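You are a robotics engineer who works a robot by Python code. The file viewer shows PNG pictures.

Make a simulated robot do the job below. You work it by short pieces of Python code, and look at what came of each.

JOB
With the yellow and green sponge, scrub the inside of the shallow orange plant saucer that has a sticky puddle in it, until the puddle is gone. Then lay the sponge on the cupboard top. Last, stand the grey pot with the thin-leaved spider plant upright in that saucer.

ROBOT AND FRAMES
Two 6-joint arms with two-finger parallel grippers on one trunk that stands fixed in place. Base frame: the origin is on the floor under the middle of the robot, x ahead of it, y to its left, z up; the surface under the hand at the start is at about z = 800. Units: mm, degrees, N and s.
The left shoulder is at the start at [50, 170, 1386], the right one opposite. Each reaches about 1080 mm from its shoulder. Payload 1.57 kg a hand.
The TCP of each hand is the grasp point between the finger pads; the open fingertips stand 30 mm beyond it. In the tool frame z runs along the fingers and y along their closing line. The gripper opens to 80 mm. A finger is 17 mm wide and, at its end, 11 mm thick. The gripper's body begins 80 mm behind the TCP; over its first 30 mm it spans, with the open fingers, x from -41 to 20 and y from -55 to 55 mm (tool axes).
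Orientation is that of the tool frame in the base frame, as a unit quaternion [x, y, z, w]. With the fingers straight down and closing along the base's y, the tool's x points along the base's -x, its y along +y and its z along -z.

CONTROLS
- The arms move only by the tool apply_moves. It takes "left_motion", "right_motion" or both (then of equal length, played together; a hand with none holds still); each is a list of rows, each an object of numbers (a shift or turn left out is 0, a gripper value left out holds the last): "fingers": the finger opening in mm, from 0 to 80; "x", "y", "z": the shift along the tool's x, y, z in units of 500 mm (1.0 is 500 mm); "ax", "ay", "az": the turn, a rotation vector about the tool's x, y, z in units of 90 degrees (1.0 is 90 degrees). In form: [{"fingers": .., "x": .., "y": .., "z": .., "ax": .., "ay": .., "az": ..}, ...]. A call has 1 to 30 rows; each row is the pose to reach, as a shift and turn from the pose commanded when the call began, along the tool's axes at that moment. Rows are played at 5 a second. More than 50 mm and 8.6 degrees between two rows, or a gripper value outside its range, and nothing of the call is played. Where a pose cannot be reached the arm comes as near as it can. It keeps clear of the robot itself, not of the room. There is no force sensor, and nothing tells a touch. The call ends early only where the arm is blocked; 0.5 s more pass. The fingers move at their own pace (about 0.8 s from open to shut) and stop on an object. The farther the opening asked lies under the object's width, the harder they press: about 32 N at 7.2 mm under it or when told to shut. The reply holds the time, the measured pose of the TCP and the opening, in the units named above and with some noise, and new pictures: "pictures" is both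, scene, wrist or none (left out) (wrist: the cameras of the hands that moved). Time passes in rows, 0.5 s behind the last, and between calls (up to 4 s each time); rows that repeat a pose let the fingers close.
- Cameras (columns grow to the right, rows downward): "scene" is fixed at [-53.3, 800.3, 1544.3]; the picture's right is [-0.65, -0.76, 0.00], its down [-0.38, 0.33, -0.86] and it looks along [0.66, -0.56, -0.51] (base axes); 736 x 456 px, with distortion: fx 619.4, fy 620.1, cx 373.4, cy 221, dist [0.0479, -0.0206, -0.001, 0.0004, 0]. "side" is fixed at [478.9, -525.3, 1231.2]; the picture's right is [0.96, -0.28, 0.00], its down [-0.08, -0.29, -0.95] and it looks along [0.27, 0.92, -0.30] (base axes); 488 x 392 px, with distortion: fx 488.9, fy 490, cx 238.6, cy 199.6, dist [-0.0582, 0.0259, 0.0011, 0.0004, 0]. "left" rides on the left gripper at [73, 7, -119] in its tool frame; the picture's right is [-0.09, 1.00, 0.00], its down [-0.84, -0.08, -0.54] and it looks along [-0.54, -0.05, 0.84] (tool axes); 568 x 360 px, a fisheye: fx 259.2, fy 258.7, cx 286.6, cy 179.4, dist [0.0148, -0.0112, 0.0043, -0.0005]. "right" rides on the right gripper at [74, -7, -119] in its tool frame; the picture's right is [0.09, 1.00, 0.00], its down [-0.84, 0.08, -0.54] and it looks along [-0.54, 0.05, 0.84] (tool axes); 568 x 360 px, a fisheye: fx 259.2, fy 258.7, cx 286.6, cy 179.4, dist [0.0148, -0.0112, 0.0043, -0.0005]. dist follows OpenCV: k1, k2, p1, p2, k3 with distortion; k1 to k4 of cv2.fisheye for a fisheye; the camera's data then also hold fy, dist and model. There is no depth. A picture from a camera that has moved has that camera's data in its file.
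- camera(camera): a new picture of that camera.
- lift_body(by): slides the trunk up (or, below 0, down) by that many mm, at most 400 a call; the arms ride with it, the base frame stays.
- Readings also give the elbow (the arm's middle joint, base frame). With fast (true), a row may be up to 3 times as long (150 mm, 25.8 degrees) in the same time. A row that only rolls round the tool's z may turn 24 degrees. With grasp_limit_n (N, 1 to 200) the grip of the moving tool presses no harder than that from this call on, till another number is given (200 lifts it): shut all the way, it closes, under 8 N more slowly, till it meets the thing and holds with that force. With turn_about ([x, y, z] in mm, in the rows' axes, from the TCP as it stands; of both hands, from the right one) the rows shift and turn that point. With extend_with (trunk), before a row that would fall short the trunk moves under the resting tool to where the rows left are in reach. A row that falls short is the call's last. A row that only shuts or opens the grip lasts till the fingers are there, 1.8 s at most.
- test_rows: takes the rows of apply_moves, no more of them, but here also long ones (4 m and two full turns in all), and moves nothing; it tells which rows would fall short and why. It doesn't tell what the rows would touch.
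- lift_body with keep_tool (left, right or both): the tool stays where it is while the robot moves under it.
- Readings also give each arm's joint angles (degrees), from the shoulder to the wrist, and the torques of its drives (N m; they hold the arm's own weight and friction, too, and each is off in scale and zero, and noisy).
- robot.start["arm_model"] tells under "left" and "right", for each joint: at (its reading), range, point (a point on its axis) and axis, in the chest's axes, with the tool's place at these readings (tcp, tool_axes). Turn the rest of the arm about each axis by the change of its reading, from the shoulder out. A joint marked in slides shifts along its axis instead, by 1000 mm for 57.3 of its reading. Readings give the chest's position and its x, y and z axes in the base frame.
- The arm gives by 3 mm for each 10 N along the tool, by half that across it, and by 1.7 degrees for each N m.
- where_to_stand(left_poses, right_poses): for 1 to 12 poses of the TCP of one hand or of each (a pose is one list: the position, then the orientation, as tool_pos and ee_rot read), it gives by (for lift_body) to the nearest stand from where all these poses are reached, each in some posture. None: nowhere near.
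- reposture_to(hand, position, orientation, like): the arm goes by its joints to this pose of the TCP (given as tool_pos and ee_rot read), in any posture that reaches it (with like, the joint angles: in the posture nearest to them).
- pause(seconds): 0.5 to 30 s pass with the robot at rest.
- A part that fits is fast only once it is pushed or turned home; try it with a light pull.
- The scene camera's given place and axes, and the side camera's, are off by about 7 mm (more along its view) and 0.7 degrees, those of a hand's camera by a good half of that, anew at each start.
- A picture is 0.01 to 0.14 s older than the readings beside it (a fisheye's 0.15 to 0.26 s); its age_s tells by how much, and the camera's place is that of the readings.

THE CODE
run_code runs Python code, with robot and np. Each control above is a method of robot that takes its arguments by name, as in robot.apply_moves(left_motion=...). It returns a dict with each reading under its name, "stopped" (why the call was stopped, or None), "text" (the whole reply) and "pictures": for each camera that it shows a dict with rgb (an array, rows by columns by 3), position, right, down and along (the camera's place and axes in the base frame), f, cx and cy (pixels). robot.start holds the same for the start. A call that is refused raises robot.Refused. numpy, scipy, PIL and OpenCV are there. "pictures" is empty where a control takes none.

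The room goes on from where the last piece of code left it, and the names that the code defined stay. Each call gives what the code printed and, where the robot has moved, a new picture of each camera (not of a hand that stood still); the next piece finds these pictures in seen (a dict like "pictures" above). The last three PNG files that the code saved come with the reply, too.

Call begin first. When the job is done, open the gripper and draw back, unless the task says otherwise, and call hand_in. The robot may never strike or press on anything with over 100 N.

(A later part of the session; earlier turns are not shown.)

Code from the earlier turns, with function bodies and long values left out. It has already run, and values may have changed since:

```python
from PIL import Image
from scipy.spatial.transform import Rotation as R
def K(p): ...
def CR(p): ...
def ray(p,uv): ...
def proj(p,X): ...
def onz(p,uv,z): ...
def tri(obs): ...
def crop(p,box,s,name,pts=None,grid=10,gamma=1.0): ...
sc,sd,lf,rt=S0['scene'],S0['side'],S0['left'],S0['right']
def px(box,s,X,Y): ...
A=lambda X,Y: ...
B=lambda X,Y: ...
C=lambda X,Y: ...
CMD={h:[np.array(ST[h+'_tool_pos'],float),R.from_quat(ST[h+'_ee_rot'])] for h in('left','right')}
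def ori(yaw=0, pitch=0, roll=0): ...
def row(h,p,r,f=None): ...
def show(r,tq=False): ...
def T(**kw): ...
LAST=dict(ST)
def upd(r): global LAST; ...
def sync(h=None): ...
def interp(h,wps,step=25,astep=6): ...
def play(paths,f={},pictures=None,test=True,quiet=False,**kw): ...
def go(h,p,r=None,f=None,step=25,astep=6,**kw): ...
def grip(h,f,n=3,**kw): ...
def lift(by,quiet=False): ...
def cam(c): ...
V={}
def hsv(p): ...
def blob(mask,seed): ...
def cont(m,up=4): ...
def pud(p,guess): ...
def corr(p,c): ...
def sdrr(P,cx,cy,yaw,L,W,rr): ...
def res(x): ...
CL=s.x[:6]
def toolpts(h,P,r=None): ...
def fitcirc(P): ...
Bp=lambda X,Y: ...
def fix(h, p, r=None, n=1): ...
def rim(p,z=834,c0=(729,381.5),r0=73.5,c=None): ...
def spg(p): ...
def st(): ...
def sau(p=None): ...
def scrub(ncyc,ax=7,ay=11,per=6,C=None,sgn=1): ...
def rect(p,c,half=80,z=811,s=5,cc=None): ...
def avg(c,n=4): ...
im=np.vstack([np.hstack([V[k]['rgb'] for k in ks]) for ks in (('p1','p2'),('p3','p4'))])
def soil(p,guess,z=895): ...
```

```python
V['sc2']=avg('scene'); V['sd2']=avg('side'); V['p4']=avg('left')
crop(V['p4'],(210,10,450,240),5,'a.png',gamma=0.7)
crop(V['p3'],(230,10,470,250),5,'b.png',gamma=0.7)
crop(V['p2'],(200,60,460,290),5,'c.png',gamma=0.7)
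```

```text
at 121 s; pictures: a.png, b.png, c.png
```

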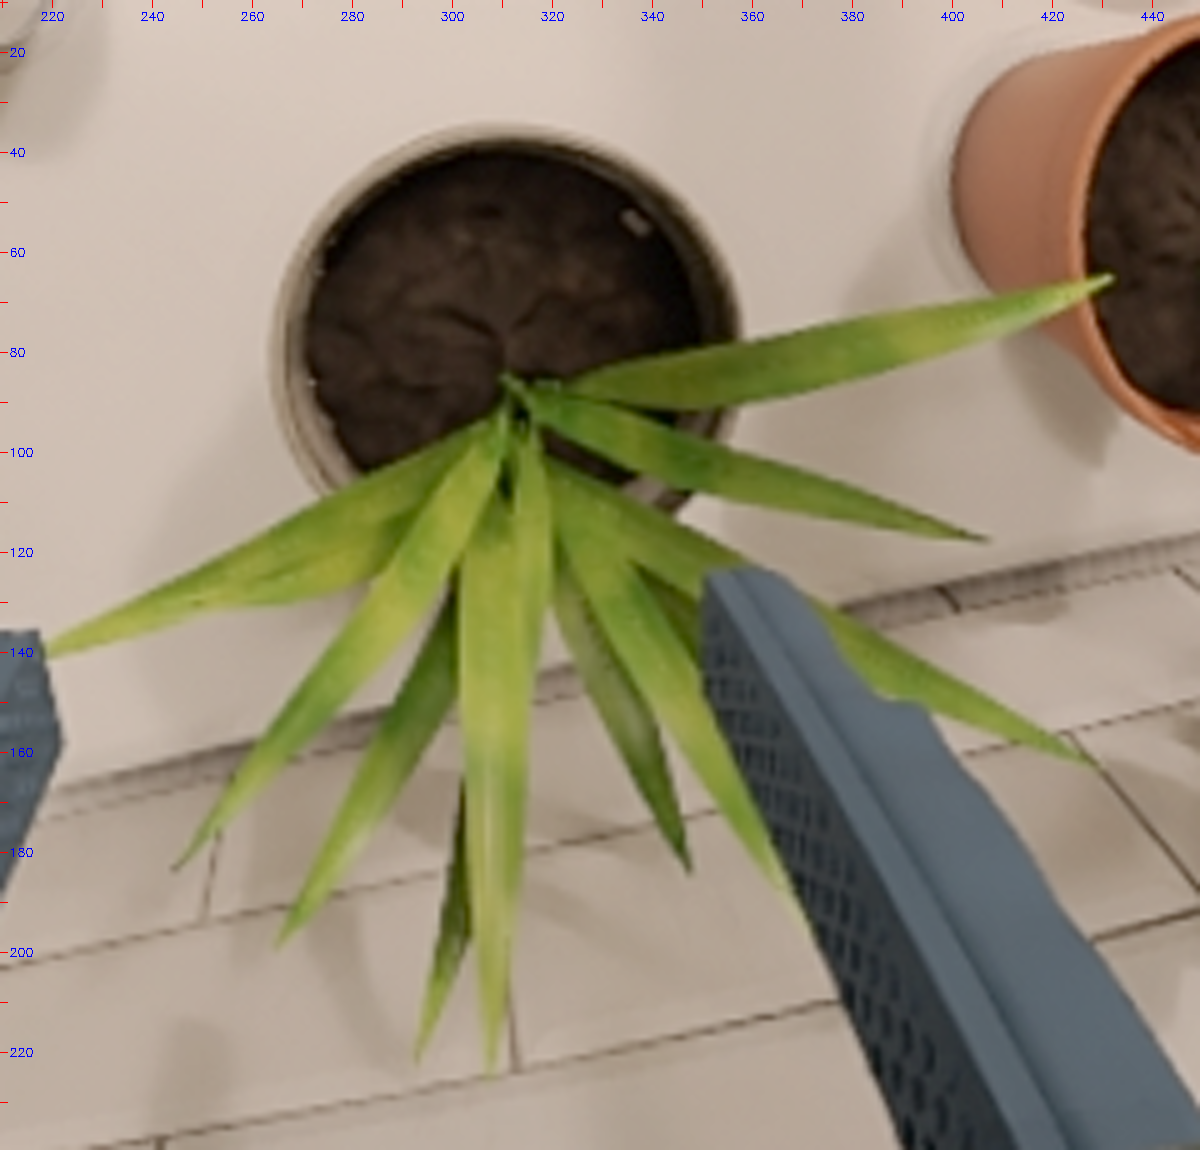

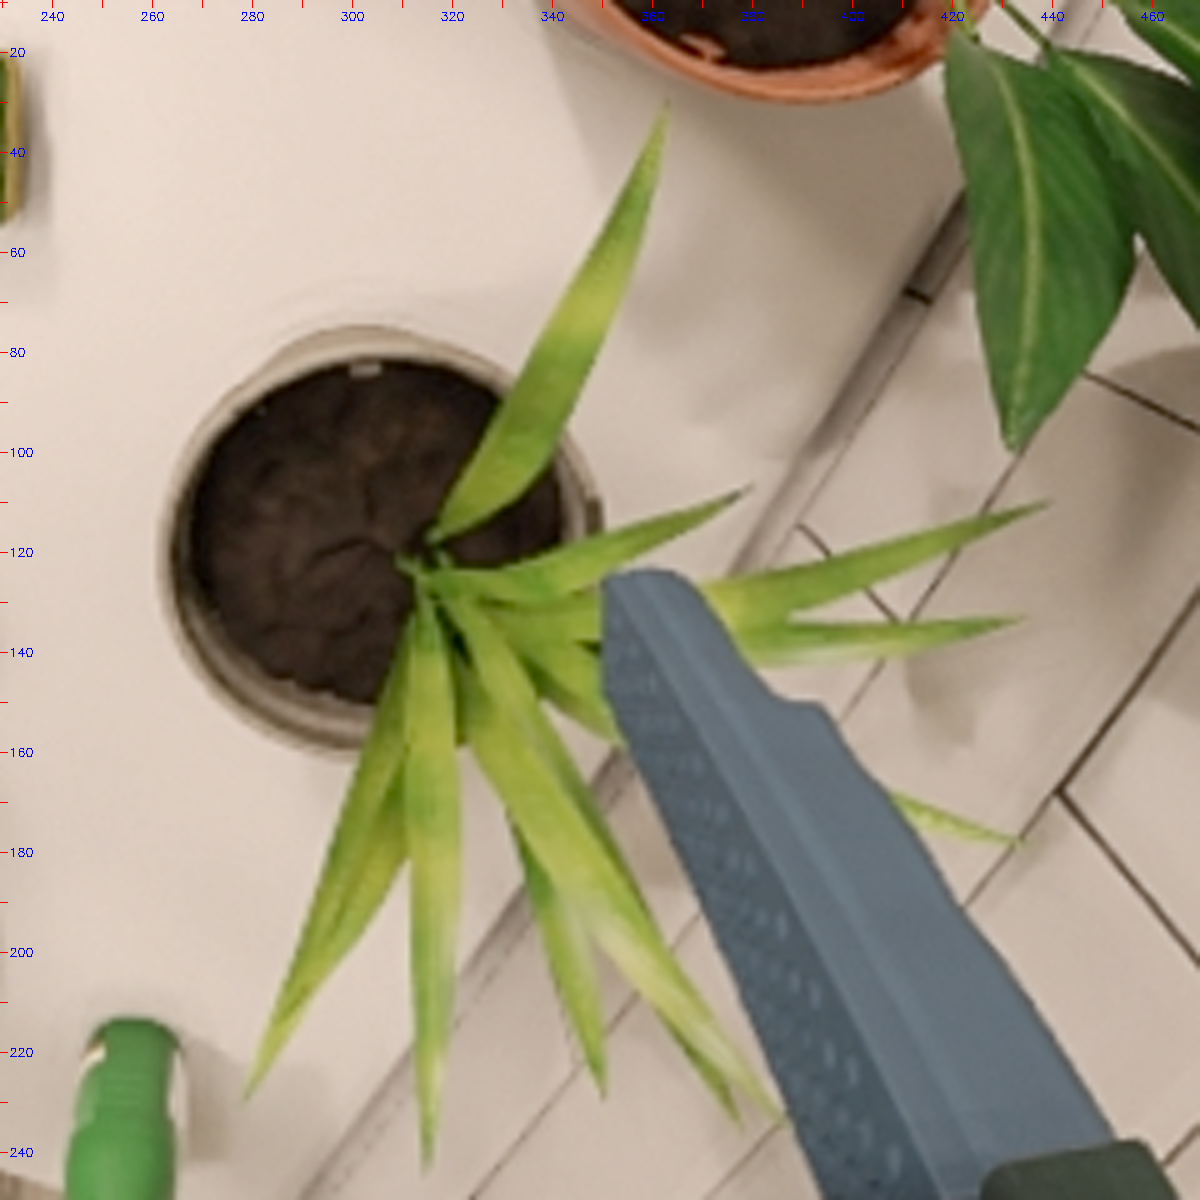

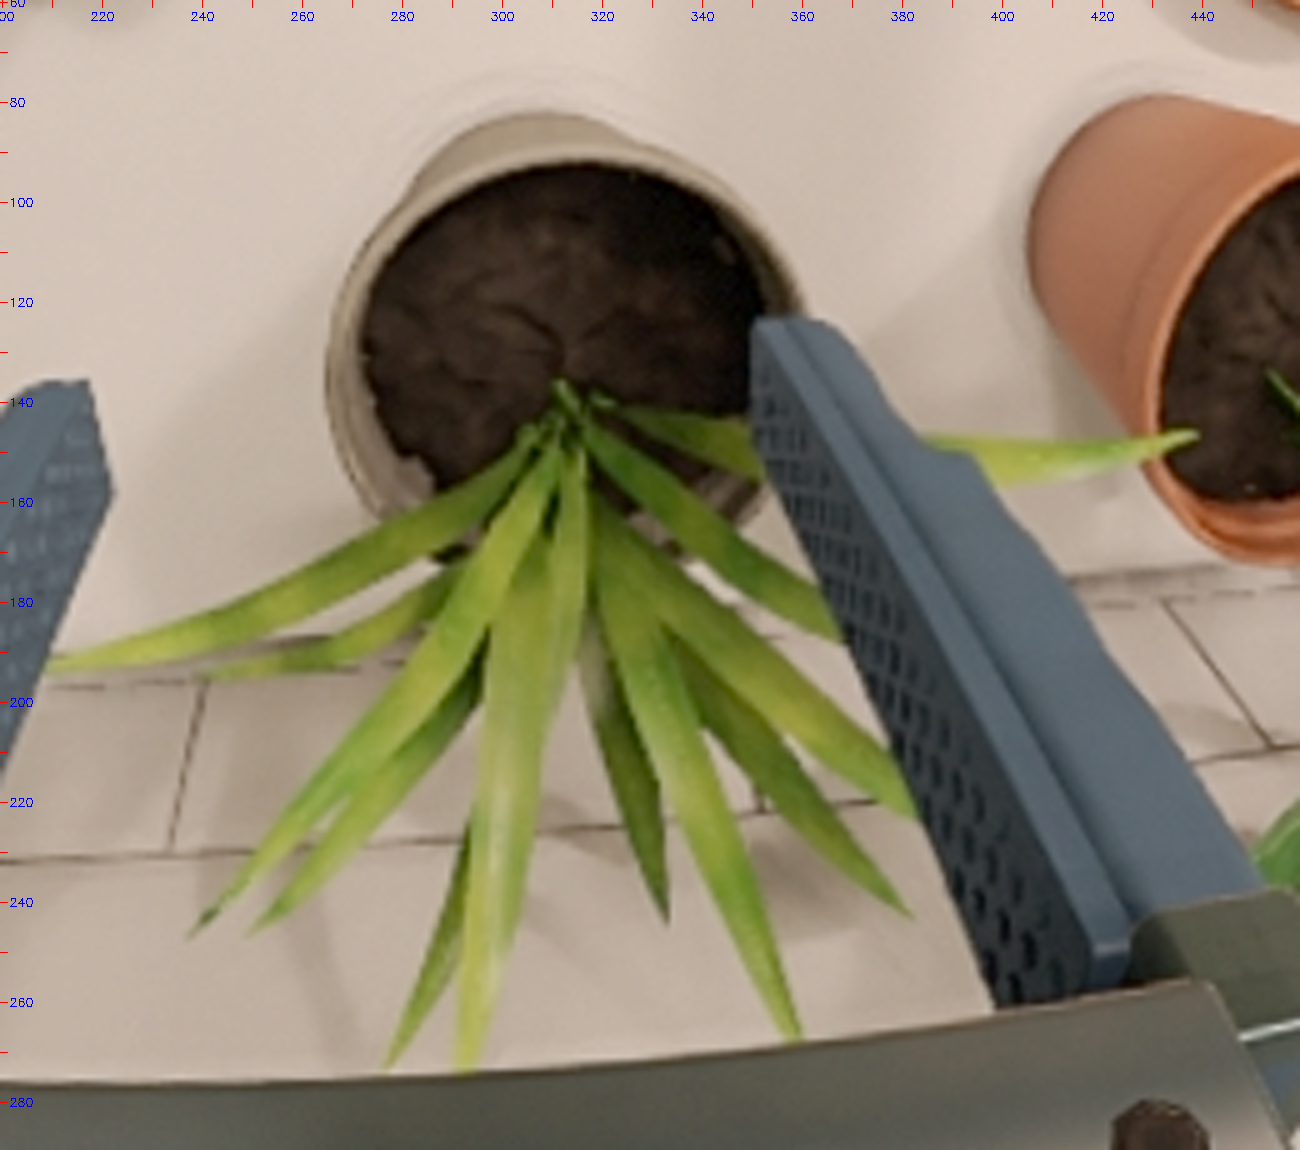

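```python
P4=lambda X,Y:px((210,10),5,X,Y); P3=lambda X,Y:px((230,10),5,X,Y); P2=lambda X,Y:px((200,60),5,X,Y)
SC=lambda X,Y:px((250,90),5,X,Y); SD=lambda X,Y:px((318,140),5,X,Y)
q2,q3,q4=[corr(V[k],CL) for k in('p2','p3','p4')]
print('soil centre',tri([(q4,P4(508,332)),(q3,P3(383,545)),(q2,P2(566,357))]))
print('stem',tri([(q4,P4(505,377)),(q3,P3(402,558)),(q2,P2(560,385))]))
print('speck',tri([(q4,P4(636,222)),(q3,P3(365,368)),(q2,P2(724,250))]))
for nm,o in dict(a=[(q4,P4(1113,277)),(q3,P3(668,103)),(q2,P2(1198,435))],b=[(q4,P4(990,540)),(q3,P3(752,487))],c=[(q4,P4(1098,765)),(q3,P3(1050,504))],
  d=[(q4,P4(172,872)),(q3,P3(427,1168)),(q2,P2(188,937))],e=[(q4,P4(40,655)),(q3,P3(246,1102))],f=[(q4,P4(492,1078)),(q3,P3(787,1128))],g=[(q4,P4(690,873)),(q2,P2(667,924))],h=[(q4,P4(415,1066)),(q3,P3(742,1125))]).items(): print(nm,tri(o))
# outer rim edge points
RO={'p4':[P4(268,350),P4(290,250),P4(360,170),P4(500,130),P4(640,172),P4(720,255),P4(742,330),P4(290,455),P4(715,470)],
    'p3':[P3(157,550),P3(175,470),P3(230,395),P3(180,665),P3(250,730),P3(340,757),P3(603,520),P3(585,460)],
    'p2':[P2(326,380),P2(345,285),P2(400,205),P2(345,480),P2(690,170),P2(765,235),P2(800,300),P2(560,142)]}
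for z in (905,910,915,920,925):
    print(z,[fitcirc(onz(corr(V[k],CL),RO[k],z))[0] for k in RO])
print('fixed cams rim centre',tri([(sc,SC(413,557)),(sd,SD(320,606))]))
print('fixed cams stem foot',tri([(sc,SC(380,596)),(sd,SD(340,672))]))
print(onz(sc,[SC(262,560),SC(566,553),SC(413,623),SC(413,488)],905),onz(sd,[SD(105,590),SD(535,625),SD(330,690),SD(300,523)],905))
print(onz(sc,[SC(312,785),SC(540,772),SC(420,833)],793))
```

```text
soil centre (array([893. ,  93.9, 905. ]), [[-0.9, 2.2], [-1.7, -1.0], [1.4, 0.1]])
stem (array([904.1,  91.1, 899.4]), [[-0.7, 0.1], [-0.1, -0.3], [0.5, 0.3]])
speck (array([867.8, 138.5, 895.7]), [[-0.7, -0.0], [-0.0, -0.3], [0.4, 0.4]])
a (array([884.2, 237.9, 988. ]), [[-0.3, -0.2], [0.1, -0.2], [0.1, 0.3]])
b (array([ 921.8,  176.9, 1041.3]), [[0.0, 0.1], [-0.1, -0.1]])
c (array([ 989.4,  208.5, 1032. ]), [[0.0, 0.2], [-0.2, -0.1]])
d (array([ 9.4800e+02, -1.0000e+00,  1.0545e+03]), [[0.3, -0.4], [0.6, 1.5], [0.4, -1.5]])
e (array([ 905.1,  -19.6, 1028.8]), [[0.2, 0.6], [-0.5, -0.3]])
f (array([1023.3,   50.2, 1055. ]), [[0.2, 0.7], [-0.5, -0.4]])
g (array([1018. ,  108.2,  998.9]), [[-0.3, 0.1], [0.3, -0.1]])
h (array([1034.4,   29.2, 1031.7]), [[-0.1, -0.4], [0.3, 0.2]])
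905 [array([900.7,  93.9,  68.7]), array([898.7,  87.3,  68.9]), array([899.7,  92.7,  67.7])]
910 [array([899.5,  93.7,  67.8]), array([897.5,  88.8,  67.9]), array([897.5,  92.3,  66.6])]
915 [array([898.3,  93.5,  66.9]), array([896.3,  90.4,  67. ]), array([895.2,  91.9,  65.6])]
920 [array([897.1,  93.3,  65.9]), array([895. ,  92.8,  65.5]), array([893. ,  91.5,  64.6])]
925 [array([895.9,  93. ,  65. ]), array([893.9,  93.5,  65.1]), array([890.8,  91. ,  63.6])]
fixed cams rim centre (array([903.9, 100.3, 901.7]), [[-0.3, -0.6], [-0.5, 0.7]])
fixed cams stem foot (array([919.6, 106.5, 875.4]), [[0.2, 0.4], [0.4, -0.5]])
[[936.61377857 156.07948433 905.        ]
 [856.50613092  52.59632063 905.        ]
 [850.98704098 139.74461013 905.        ]
 [948.14804429  65.83714625 905.        ]] [[841.40569723 127.57850747 905.        ]
 [959.45915525  63.63024905 905.        ]
 [871.79002229  42.75855097 905.        ]
 [933.22557704 159.00146204 905.        ]]
[[922.57889611 146.71185168 793.        ]
 [864.62080841  62.3649159  793.        ]
 [860.40991227 133.49169285 793.        ]]
at 121 s; pictures: none, as the robot has not moved
```

```python
def tilt_ori(yaw,tilt,az=0):
    # fingers lean by tilt toward azimuth az (0: fingers point a bit to +x)
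    ax=np.array([np.sin(np.radians(az)),-np.cos(np.radians(az)),0])
    return R.from_rotvec(ax*np.radians(tilt))*ori(yaw)
def wristz(h): return CMD[h][0][2]-220*CMD[h][1].apply([0,0,1])[2]
def gok(h,wps,f=None,step=20,astep=6,**kw):
    wz=wristz(h); path=interp(h,wps,step,astep)
    path=[(np.r_[p[:2],wz+220*r.apply([0,0,1])[2]],r) for p,r in path]
    return play({h:path},f={h:f},**kw)
print(tilt_ori(-90,6).apply([0,0,1]))
gok('left',[([815,94],tilt_ori(-90,6))],f=40)
lift(-150)
robot.pause(seconds=0.5)
V['q1']=cam('left')
crop(V['q1'],(150,20,480,280),4,'a.png',gamma=0.7)
```

```text
[ 0.10452846  0.         -0.9945219 ]
t 124.5 stopped None chest [1.3, -0.2, 1373.2]
  left [816.3, 92.8, 1151.9] [0.707, 0.706, 0.037, 0.035] w 39.6 q [-6.0, 0.0, 9.5, 10.3, -0.7, -84.1, -84.0] 
  right [500.5, -259.7, 1151.8] [0.085, 0.996, 0.002, 0.0] w 79.9 q [11.5, 0.0, 1.7, 1.7, 0.3, -90.0, -1.8] 
t 126.7 stopped None chest [1.9, 0.1, 1223.5]
  left [815.4, 92.7, 1003.1] [0.706, 0.706, 0.037, 0.035] w 39.6 q [-6.0, 0.0, 9.5, 10.3, -0.8, -84.2, -83.9] 
  right [499.2, -260.0, 1002.1] [0.085, 0.996, 0.002, 0.0] w 79.9 q [11.6, 0.0, 1.7, 1.7, 0.3, -89.9, -1.9]
at 127 s; pictures: scene, right, left, side, a.png
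```

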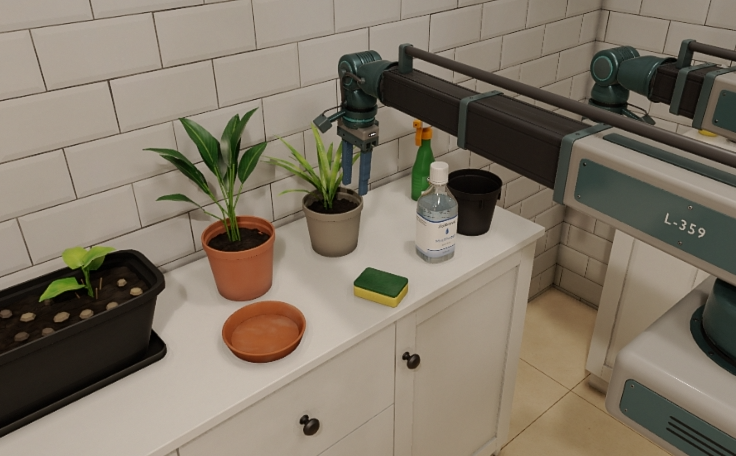

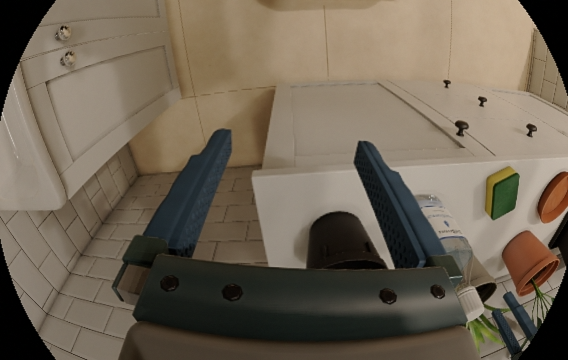

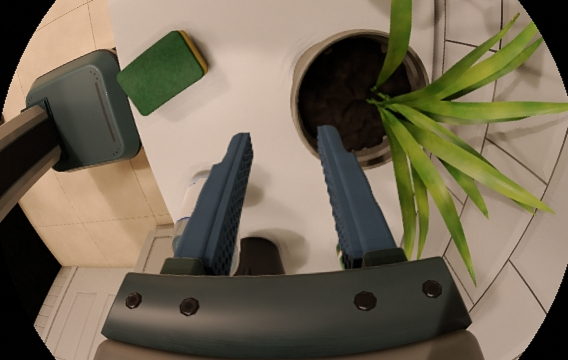

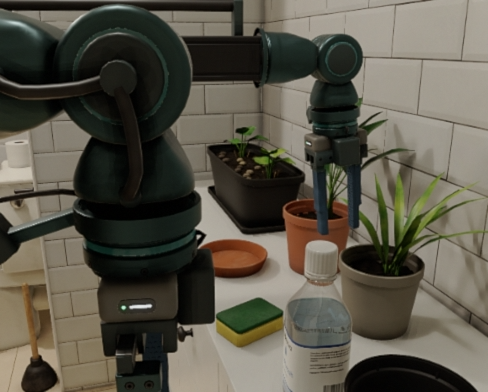

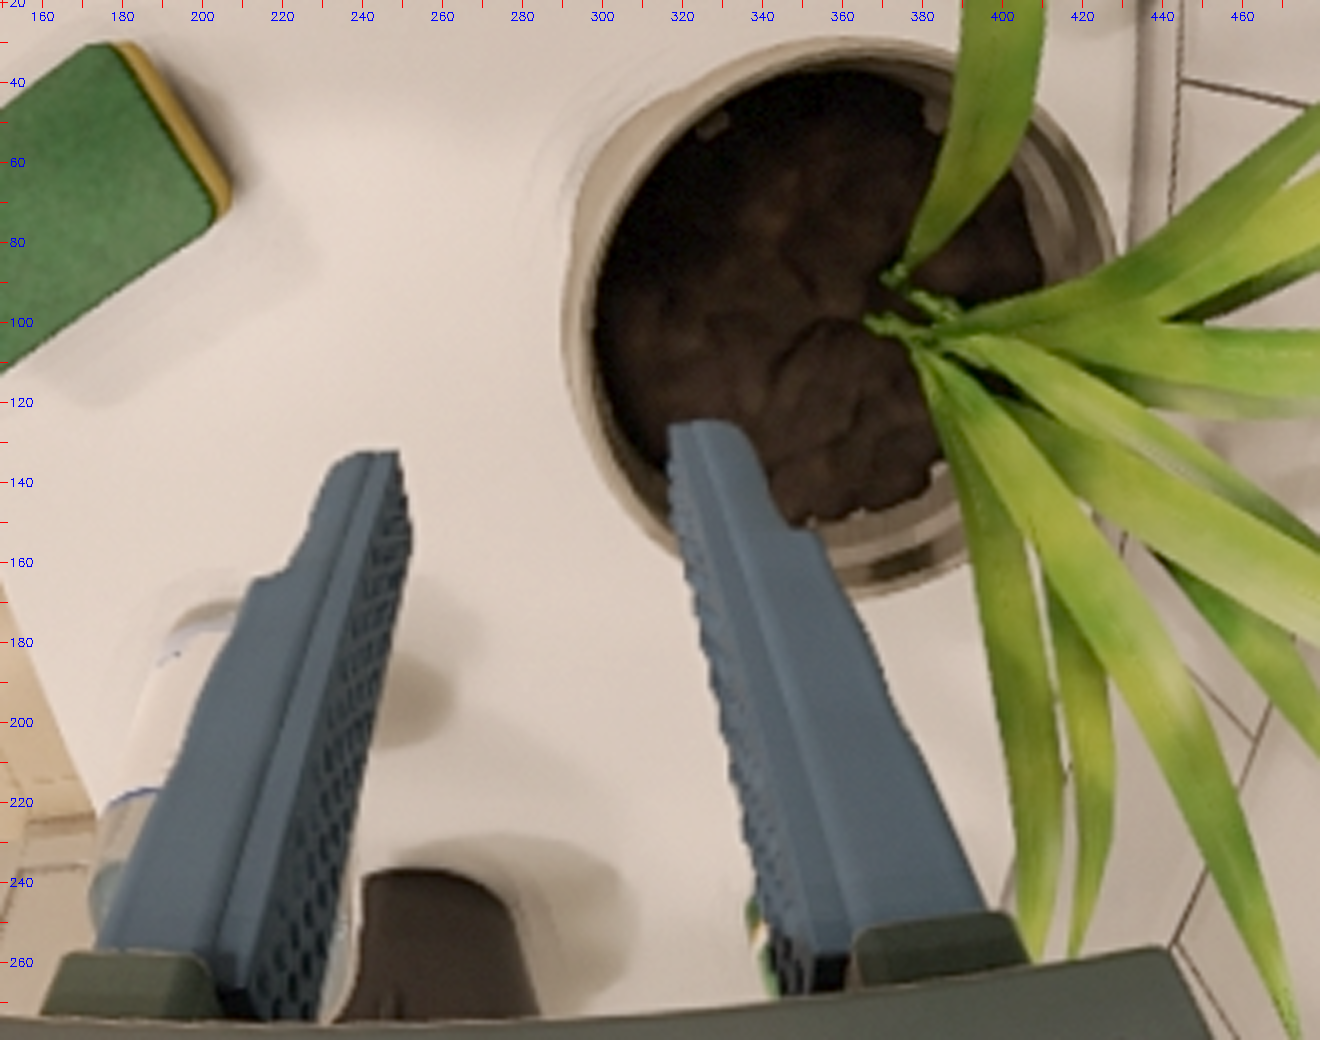

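```python
Q1=lambda X,Y:px((150,20),4,X,Y); qq=corr(V['q1'],CL)
RO['q1']=[Q1(562,330),Q1(578,420),Q1(615,495),Q1(660,545),Q1(860,597),Q1(940,577),Q1(1116,250),Q1(1085,160),Q1(940,48),Q1(860,35),Q1(760,52),Q1(700,82)]
for z in (905,910,915,920): print(z,fitcirc(onz(qq,RO['q1'],z)))
print('speck',tri([(q4,P4(636,222)),(q3,P3(365,368)),(q2,P2(724,250)),(qq,Q1(712,124))]))
print('stem',tri([(q4,P4(505,377)),(q3,P3(402,558)),(q2,P2(560,385)),(qq,Q1(868,320))]))
# soil edge on far wall
for uv in (Q1(830,521),Q1(890,508),Q1(1040,270),Q1(1020,190)):
    for z in np.arange(915,870,-0.5):
        X=onz(qq,uv,z)[0]
        if np.hypot(X[0]-896,X[1]-92)>57.5 and z<910: print(X.round(1));break
def circ(c,r,z,n=60):
    a=np.arange(n)*2*np.pi/n; return np.c_[c[0]+r*np.cos(a),c[1]+r*np.sin(a),np.full(n,z)]
crop(V['q1'],(270,15,450,185),6,'a.png',gamma=0.5,pts=proj(qq,circ((896,92),65.5,915)))
```

```text
905 (array([902.4,  88.8,  70.8]), np.float64(0.32))
910 (array([900.2,  90.5,  69.2]), np.float64(0.31))
915 (array([898.1,  92.2,  67.6]), np.float64(0.31))
920 (array([896. ,  93.8,  66. ]), np.float64(0.31))
speck (array([868. , 138.7, 895.4]), [[-0.6, 0.1], [0.1, -0.4], [0.5, 0.4], [-0.5, 0.4]])
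stem (array([904.4,  91.2, 898.7]), [[-0.7, 0.1], [0.1, -0.4], [0.5, 0.3], [-0.1, 0.4]])
[899.6  34.4 891.5]
[915.7  37.7 894. ]
[952.6 102.5 897. ]
[944.6 123.1 898. ]
at 127 s; pictures: a.png
```

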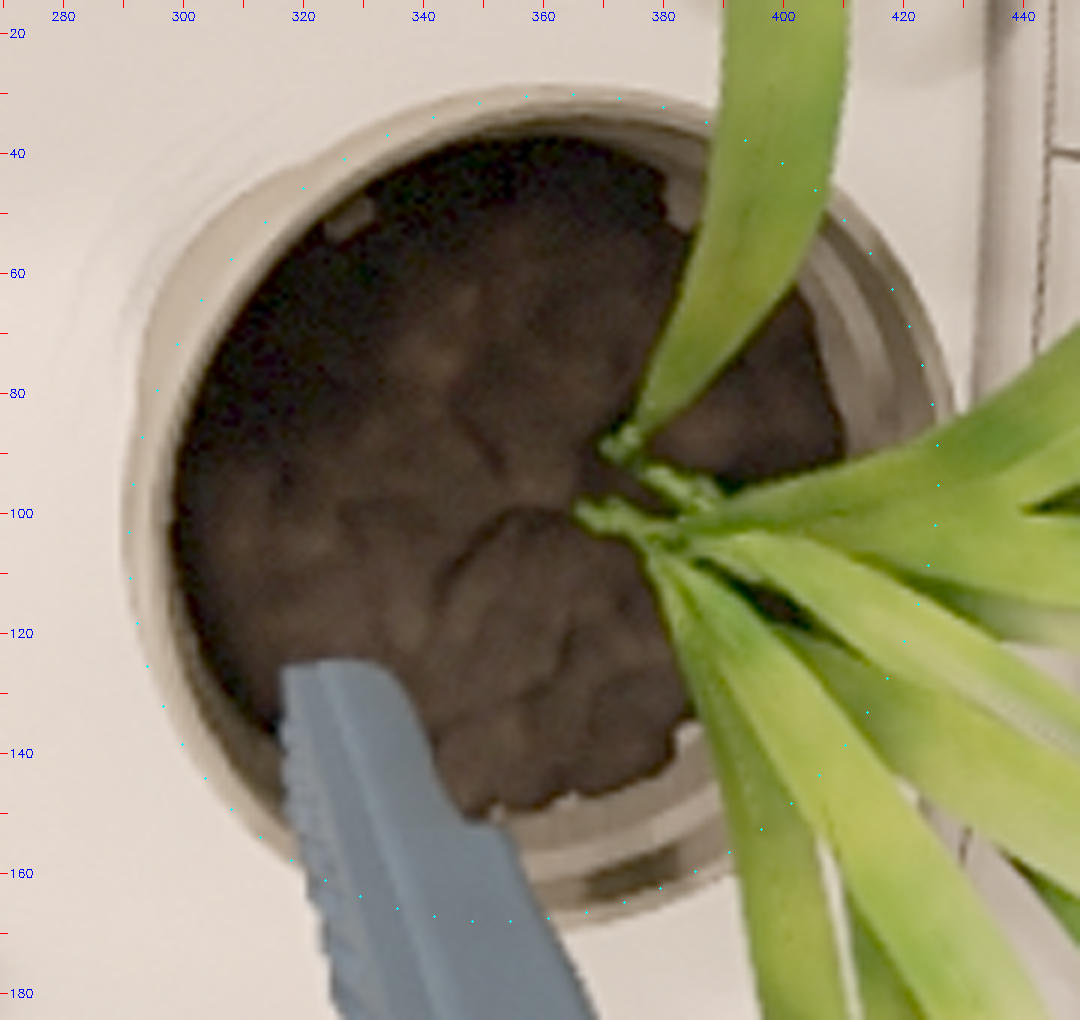

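```python
def st2(n=2):
    rs=[robot.pause(seconds=0.5) for i in range(n)]; upd(rs[-1])
    P=np.mean([r['left_tool_pos'] for r in rs],0); c=np.mean([r['chest position'][2] for r in rs]); tq=np.mean([r['left_joint torques'] for r in rs],0)
    print(P.round(1),'dz',round(c-P[2],1),tq.round(2),rs[-1]['left_grip_width'],'toolz',R.from_quat(rs[-1]['left_ee_rot']).apply([0,0,1]).round(3)); return P
gok('left',[([832,94],None)],f=30,step=10)
lift(-45,True); P=st2()
gok('left',[(CMD['left'][0][:2]+np.array([832.4,93])-P[:2],None)],quiet=True); st2()
p=cam('left'); crop(p,(200,20,480,250),4,'a.png',gamma=0.6)
lift(-20,True); st2()
p=cam('left'); crop(p,(200,20,480,250),4,'b.png',gamma=0.6)
crop(cam('side'),(318,180,448,350),6,'c.png',gamma=0.7)
```

```text
t 128.5 stopped None chest [2.1, 0.1, 1223.4]
  left [832.4, 92.4, 1002.6] [0.706, 0.706, 0.036, 0.038] w 29.4 q [-5.8, 0.0, 9.9, 10.7, -0.5, -83.9, -84.0] 
  right [499.5, -260.1, 1002.0] [0.085, 0.996, 0.002, 0.0] w 79.9 q [11.5, 0.0, 1.7, 1.7, 0.3, -90.0, -1.8] 
[831.6  91.7 957.7] dz 220.2 [-0.14  0.06 -0.04  0.1  -0.02  0.11 -0.02] 29.4 toolz [ 0.105 -0.003 -0.995]
[833.5  93.4 957.5] dz 220.4 [-0.09  0.06 -0.02 -0.   -0.02  0.11 -0.  ] 29.4 toolz [ 0.105 -0.003 -0.995]
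[831.7  94.  937.5] dz 220.2 [ 0.    0.04  0.05  0.12 -0.02  0.1   0.  ] 29.4 toolz [ 0.105 -0.003 -0.995]
at 134 s; pictures: scene, right, left, side, a.png, b.png, c.png
```

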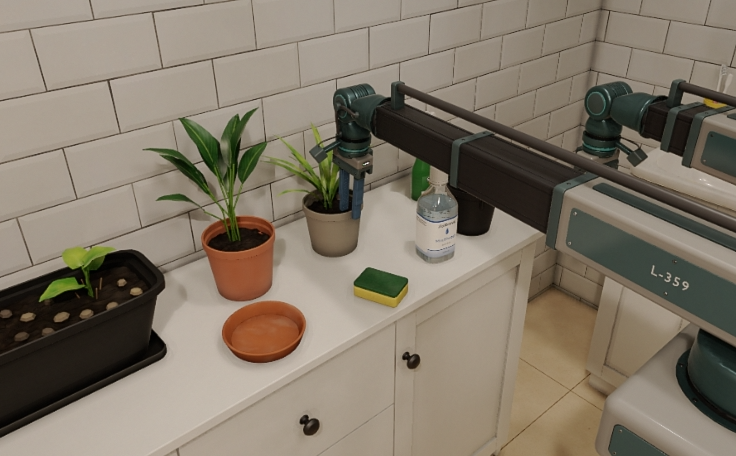

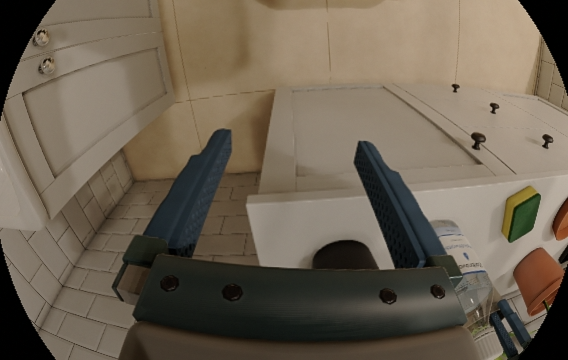

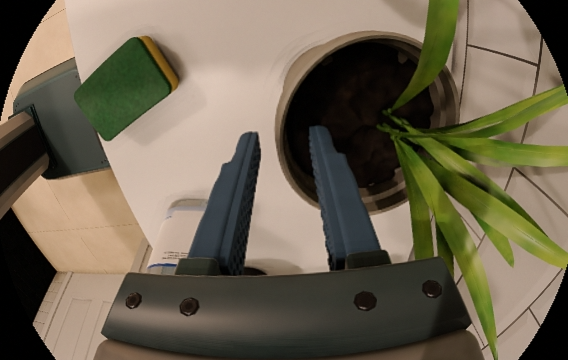

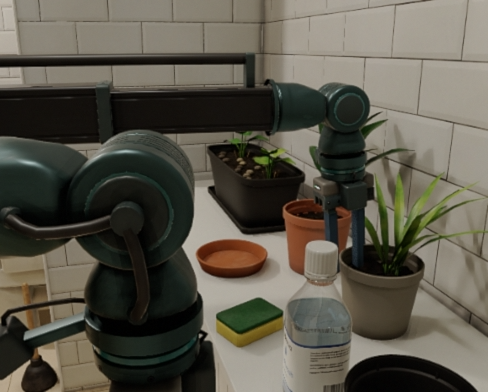

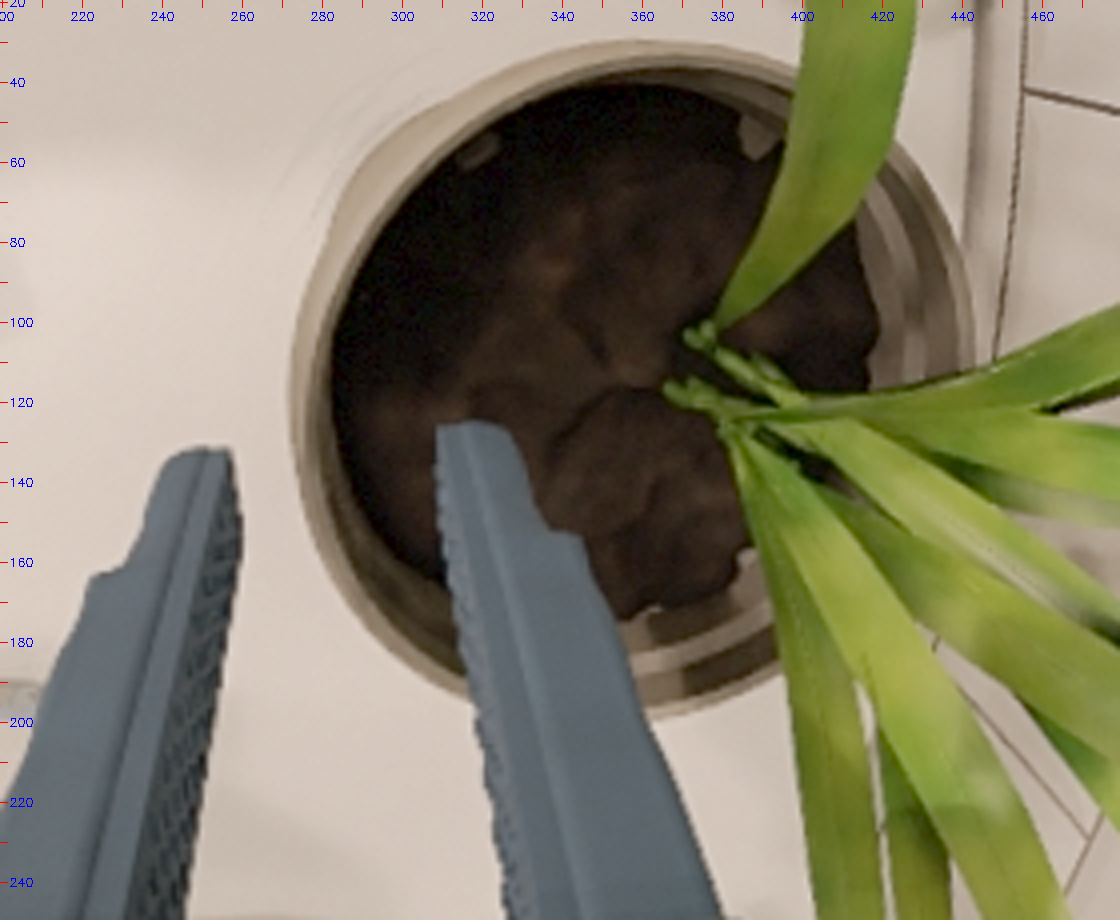

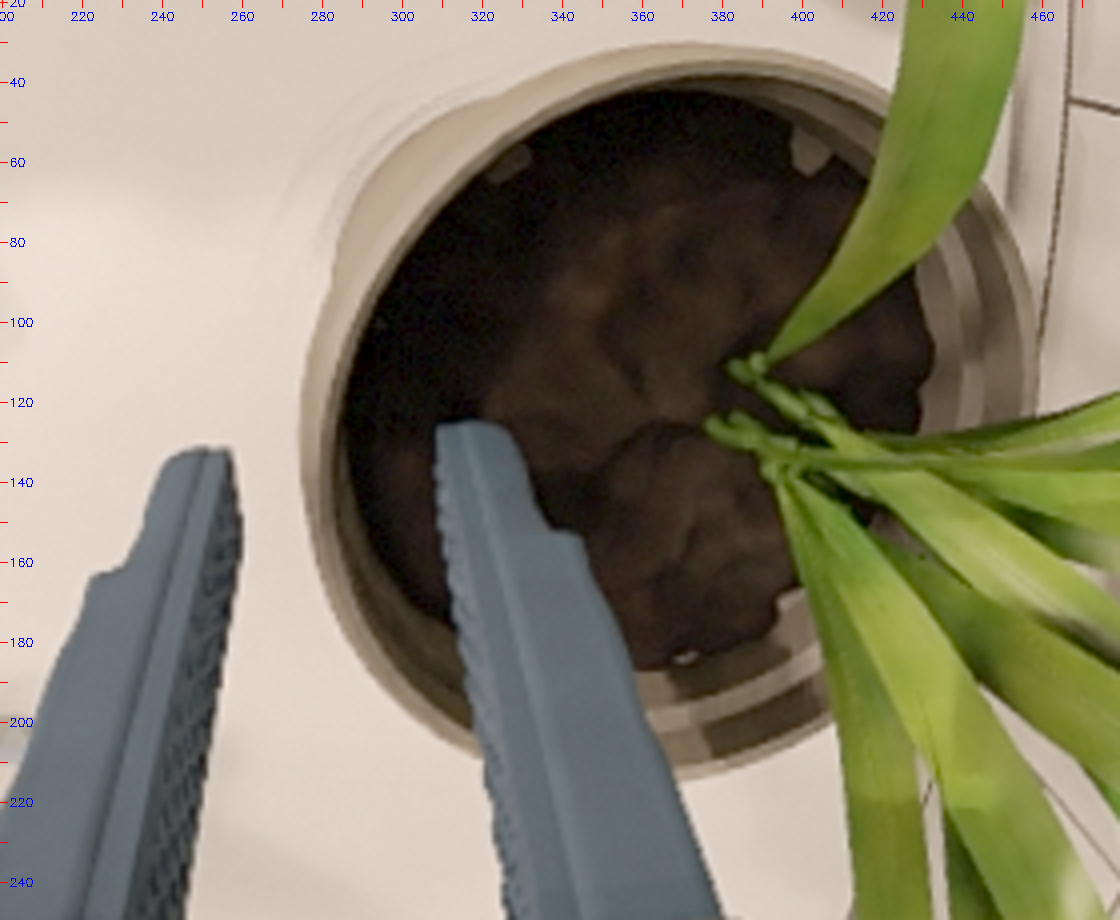

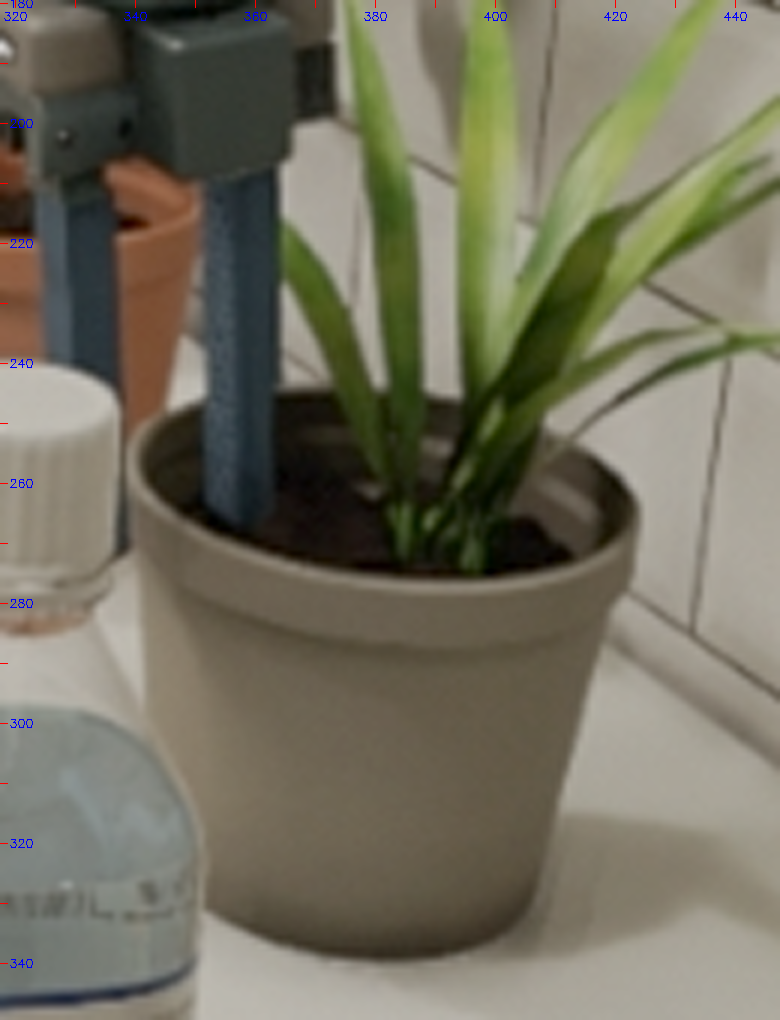

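```python
gok('left',[(CMD['left'][0][:2]+[-0.5,-0.5],None)],f=20,quiet=True); st2()
for d in (-5,-3,-2,-2):
    lift(d,True); st2()
    if abs(LAST['left_joint torques'][5]-0.1)>0.16: print('touch'); break
p=cam('left'); crop(p,(200,20,480,250),4,'b.png',gamma=0.6)
crop(cam('scene'),(290,150,390,270),7,'c.png',gamma=0.7)
```

```text
[831.8  93.3 937.7] dz 219.4 [-0.02  0.03 -0.24 -0.07 -0.02  0.11 -0.02] 19.6 toolz [ 0.102 -0.003 -0.995]
[831.8  92.7 931.5] dz 221.9 [-0.02  0.04 -0.04  0.18 -0.02  0.1  -0.01] 19.6 toolz [ 0.102 -0.003 -0.995]
[832.7  92.9 930.6] dz 219.0 [-0.08  0.04 -0.05 -0.12 -0.02  0.1   0.  ] 19.6 toolz [ 0.102 -0.003 -0.995]
[832.5  92.9 928.4] dz 220.3 [-0.02  0.06 -0.17 -0.21 -0.02  0.11 -0.01] 19.6 toolz [ 0.102 -0.003 -0.995]
[832.1  93.8 925.3] dz 221.5 [-0.06  0.06 -0.26  0.01 -0.02  0.11 -0.  ] 19.6 toolz [ 0.102 -0.003 -0.995]
at 143 s; pictures: scene, right, left, side, b.png, c.png
```

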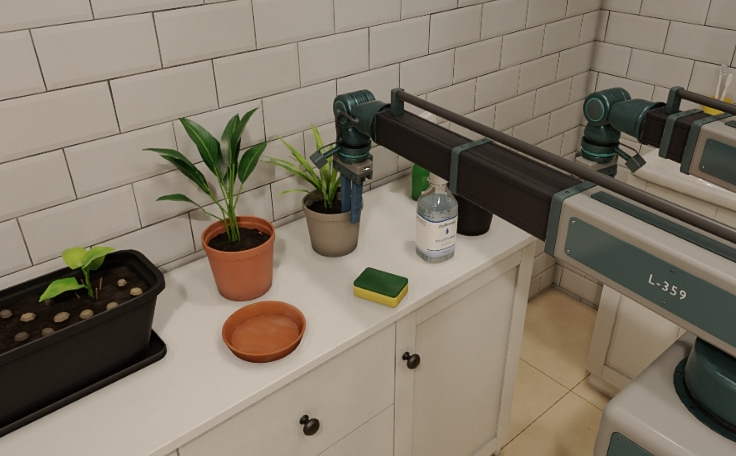

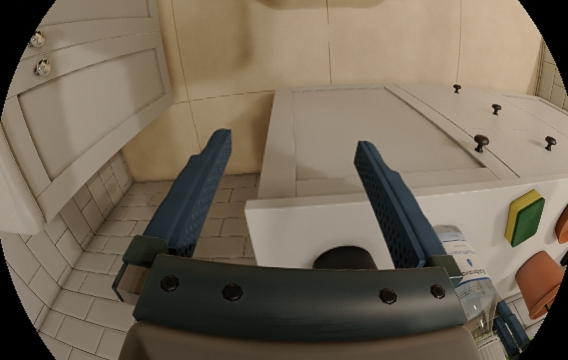

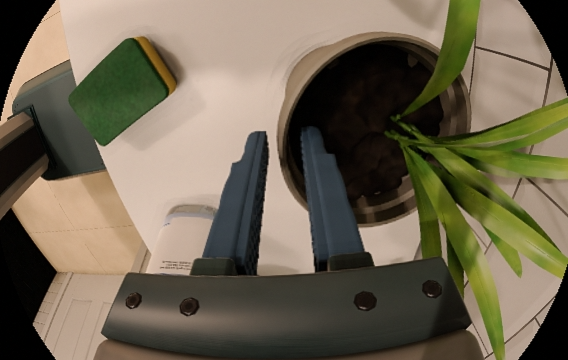

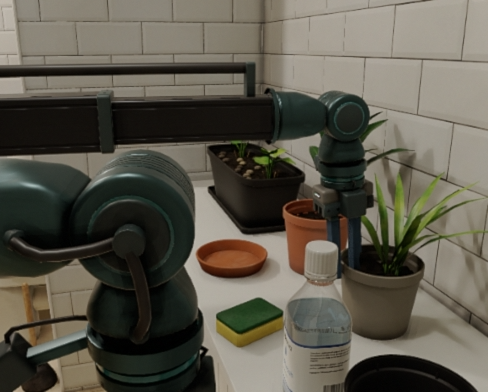

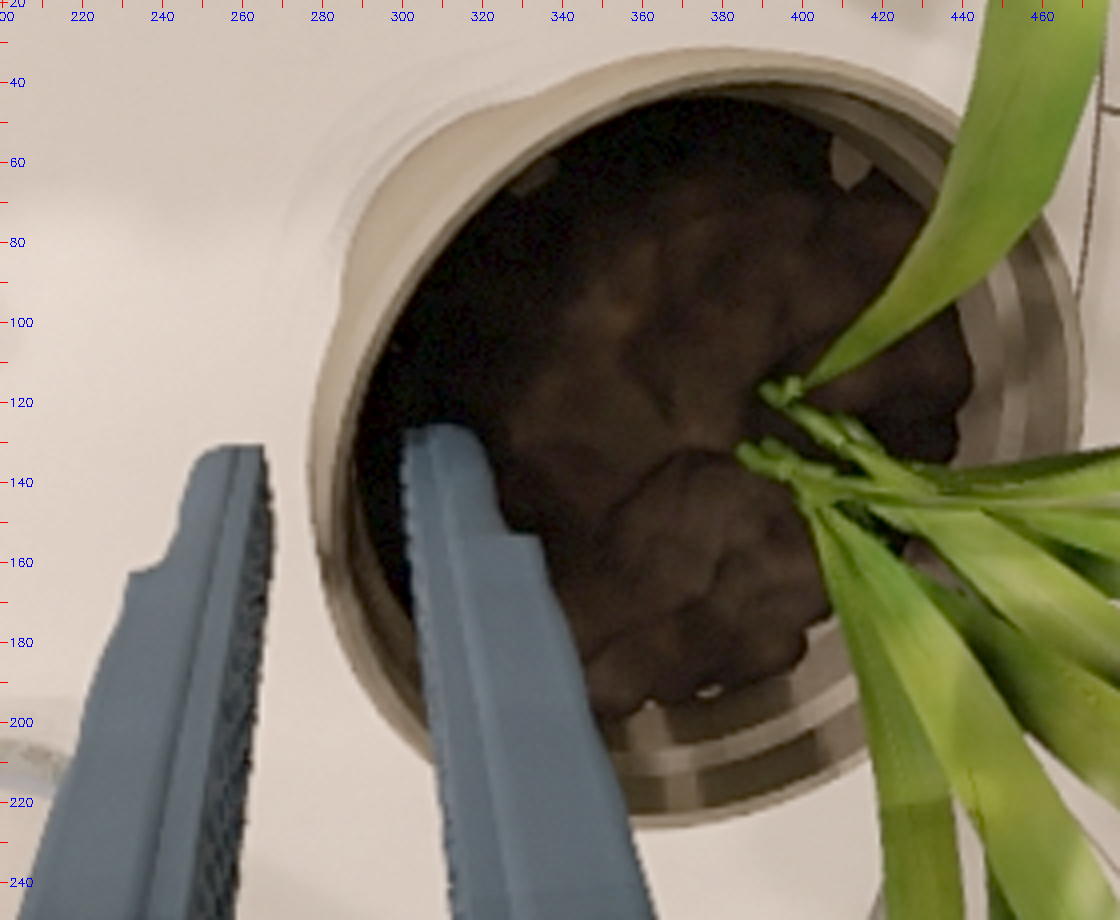

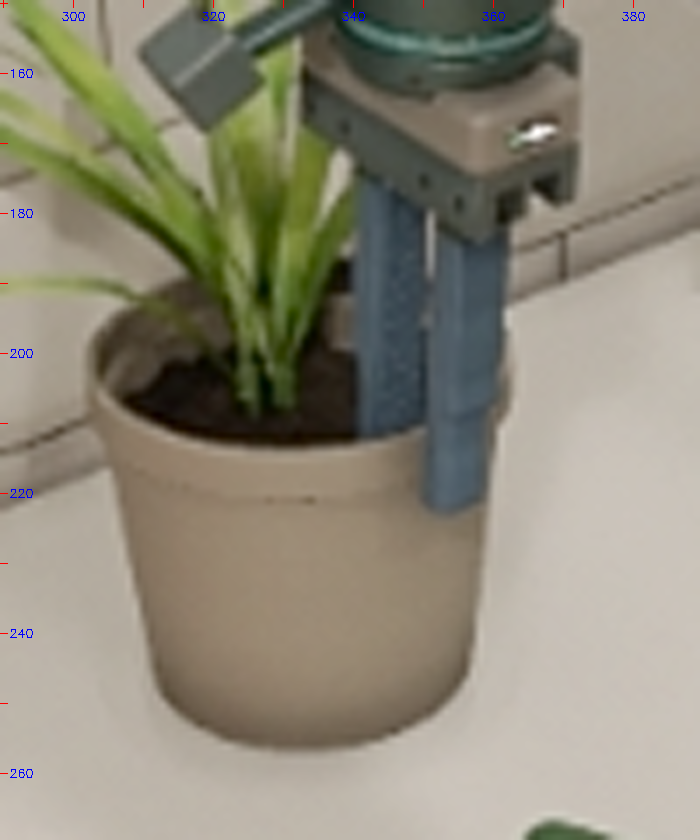

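```python
touch=False
for d in (-2,-2,-2):
    lift(d,True); st2()
    if abs(LAST['left_joint torques'][5]-0.105)>0.05: print('touch'); touch=True; break
if touch: lift(2,True); st2()
V['pre']=cam('left')
grip('left',0,n=8,grasp_limit_n=200); st2()
V['post']=cam('left'); crop(V['post'],(200,20,480,250),4,'b.png',gamma=0.6)
crop(cam('scene'),(290,150,390,270),7,'c.png',gamma=0.7)
```

```text
[831.2  93.6 925. ] dz 219.1 [-0.06  0.02  0.03  0.03 -0.02  0.11 -0.01] 19.6 toolz [ 0.102 -0.003 -0.995]
[833.2  92.2 922.1] dz 219.8 [-0.02  0.04  0.15 -0.02 -0.02  0.1  -0.  ] 19.6 toolz [ 0.102 -0.003 -0.995]
[832.2  92.3 919.5] dz 220.5 [-0.02  0.08  0.08 -0.02 -0.02  0.11 -0.  ] 19.6 toolz [ 0.102 -0.003 -0.995]
t 150.9 stopped None chest [2.6, 0.9, 1140.0]
  left [832.4, 92.3, 919.5] [0.706, 0.707, 0.038, 0.038] w 8.5 q [-5.8, 0.0, 9.9, 10.7, -0.6, -83.7, -84.1] 
  right [499.9, -261.2, 918.3] [0.085, 0.996, 0.002, 0.0] w 79.9 q [11.5, 0.0, 1.7, 1.7, 0.3, -89.9, -1.9] 
[832.4  92.3 919.5] dz 220.5 [-0.44  0.06 -0.81 -0.89  0.09 -0.14 -0.04] 8.4 toolz [ 0.107  0.    -0.994]
at 152 s; pictures: scene, right, left, side, b.png, c.png
```

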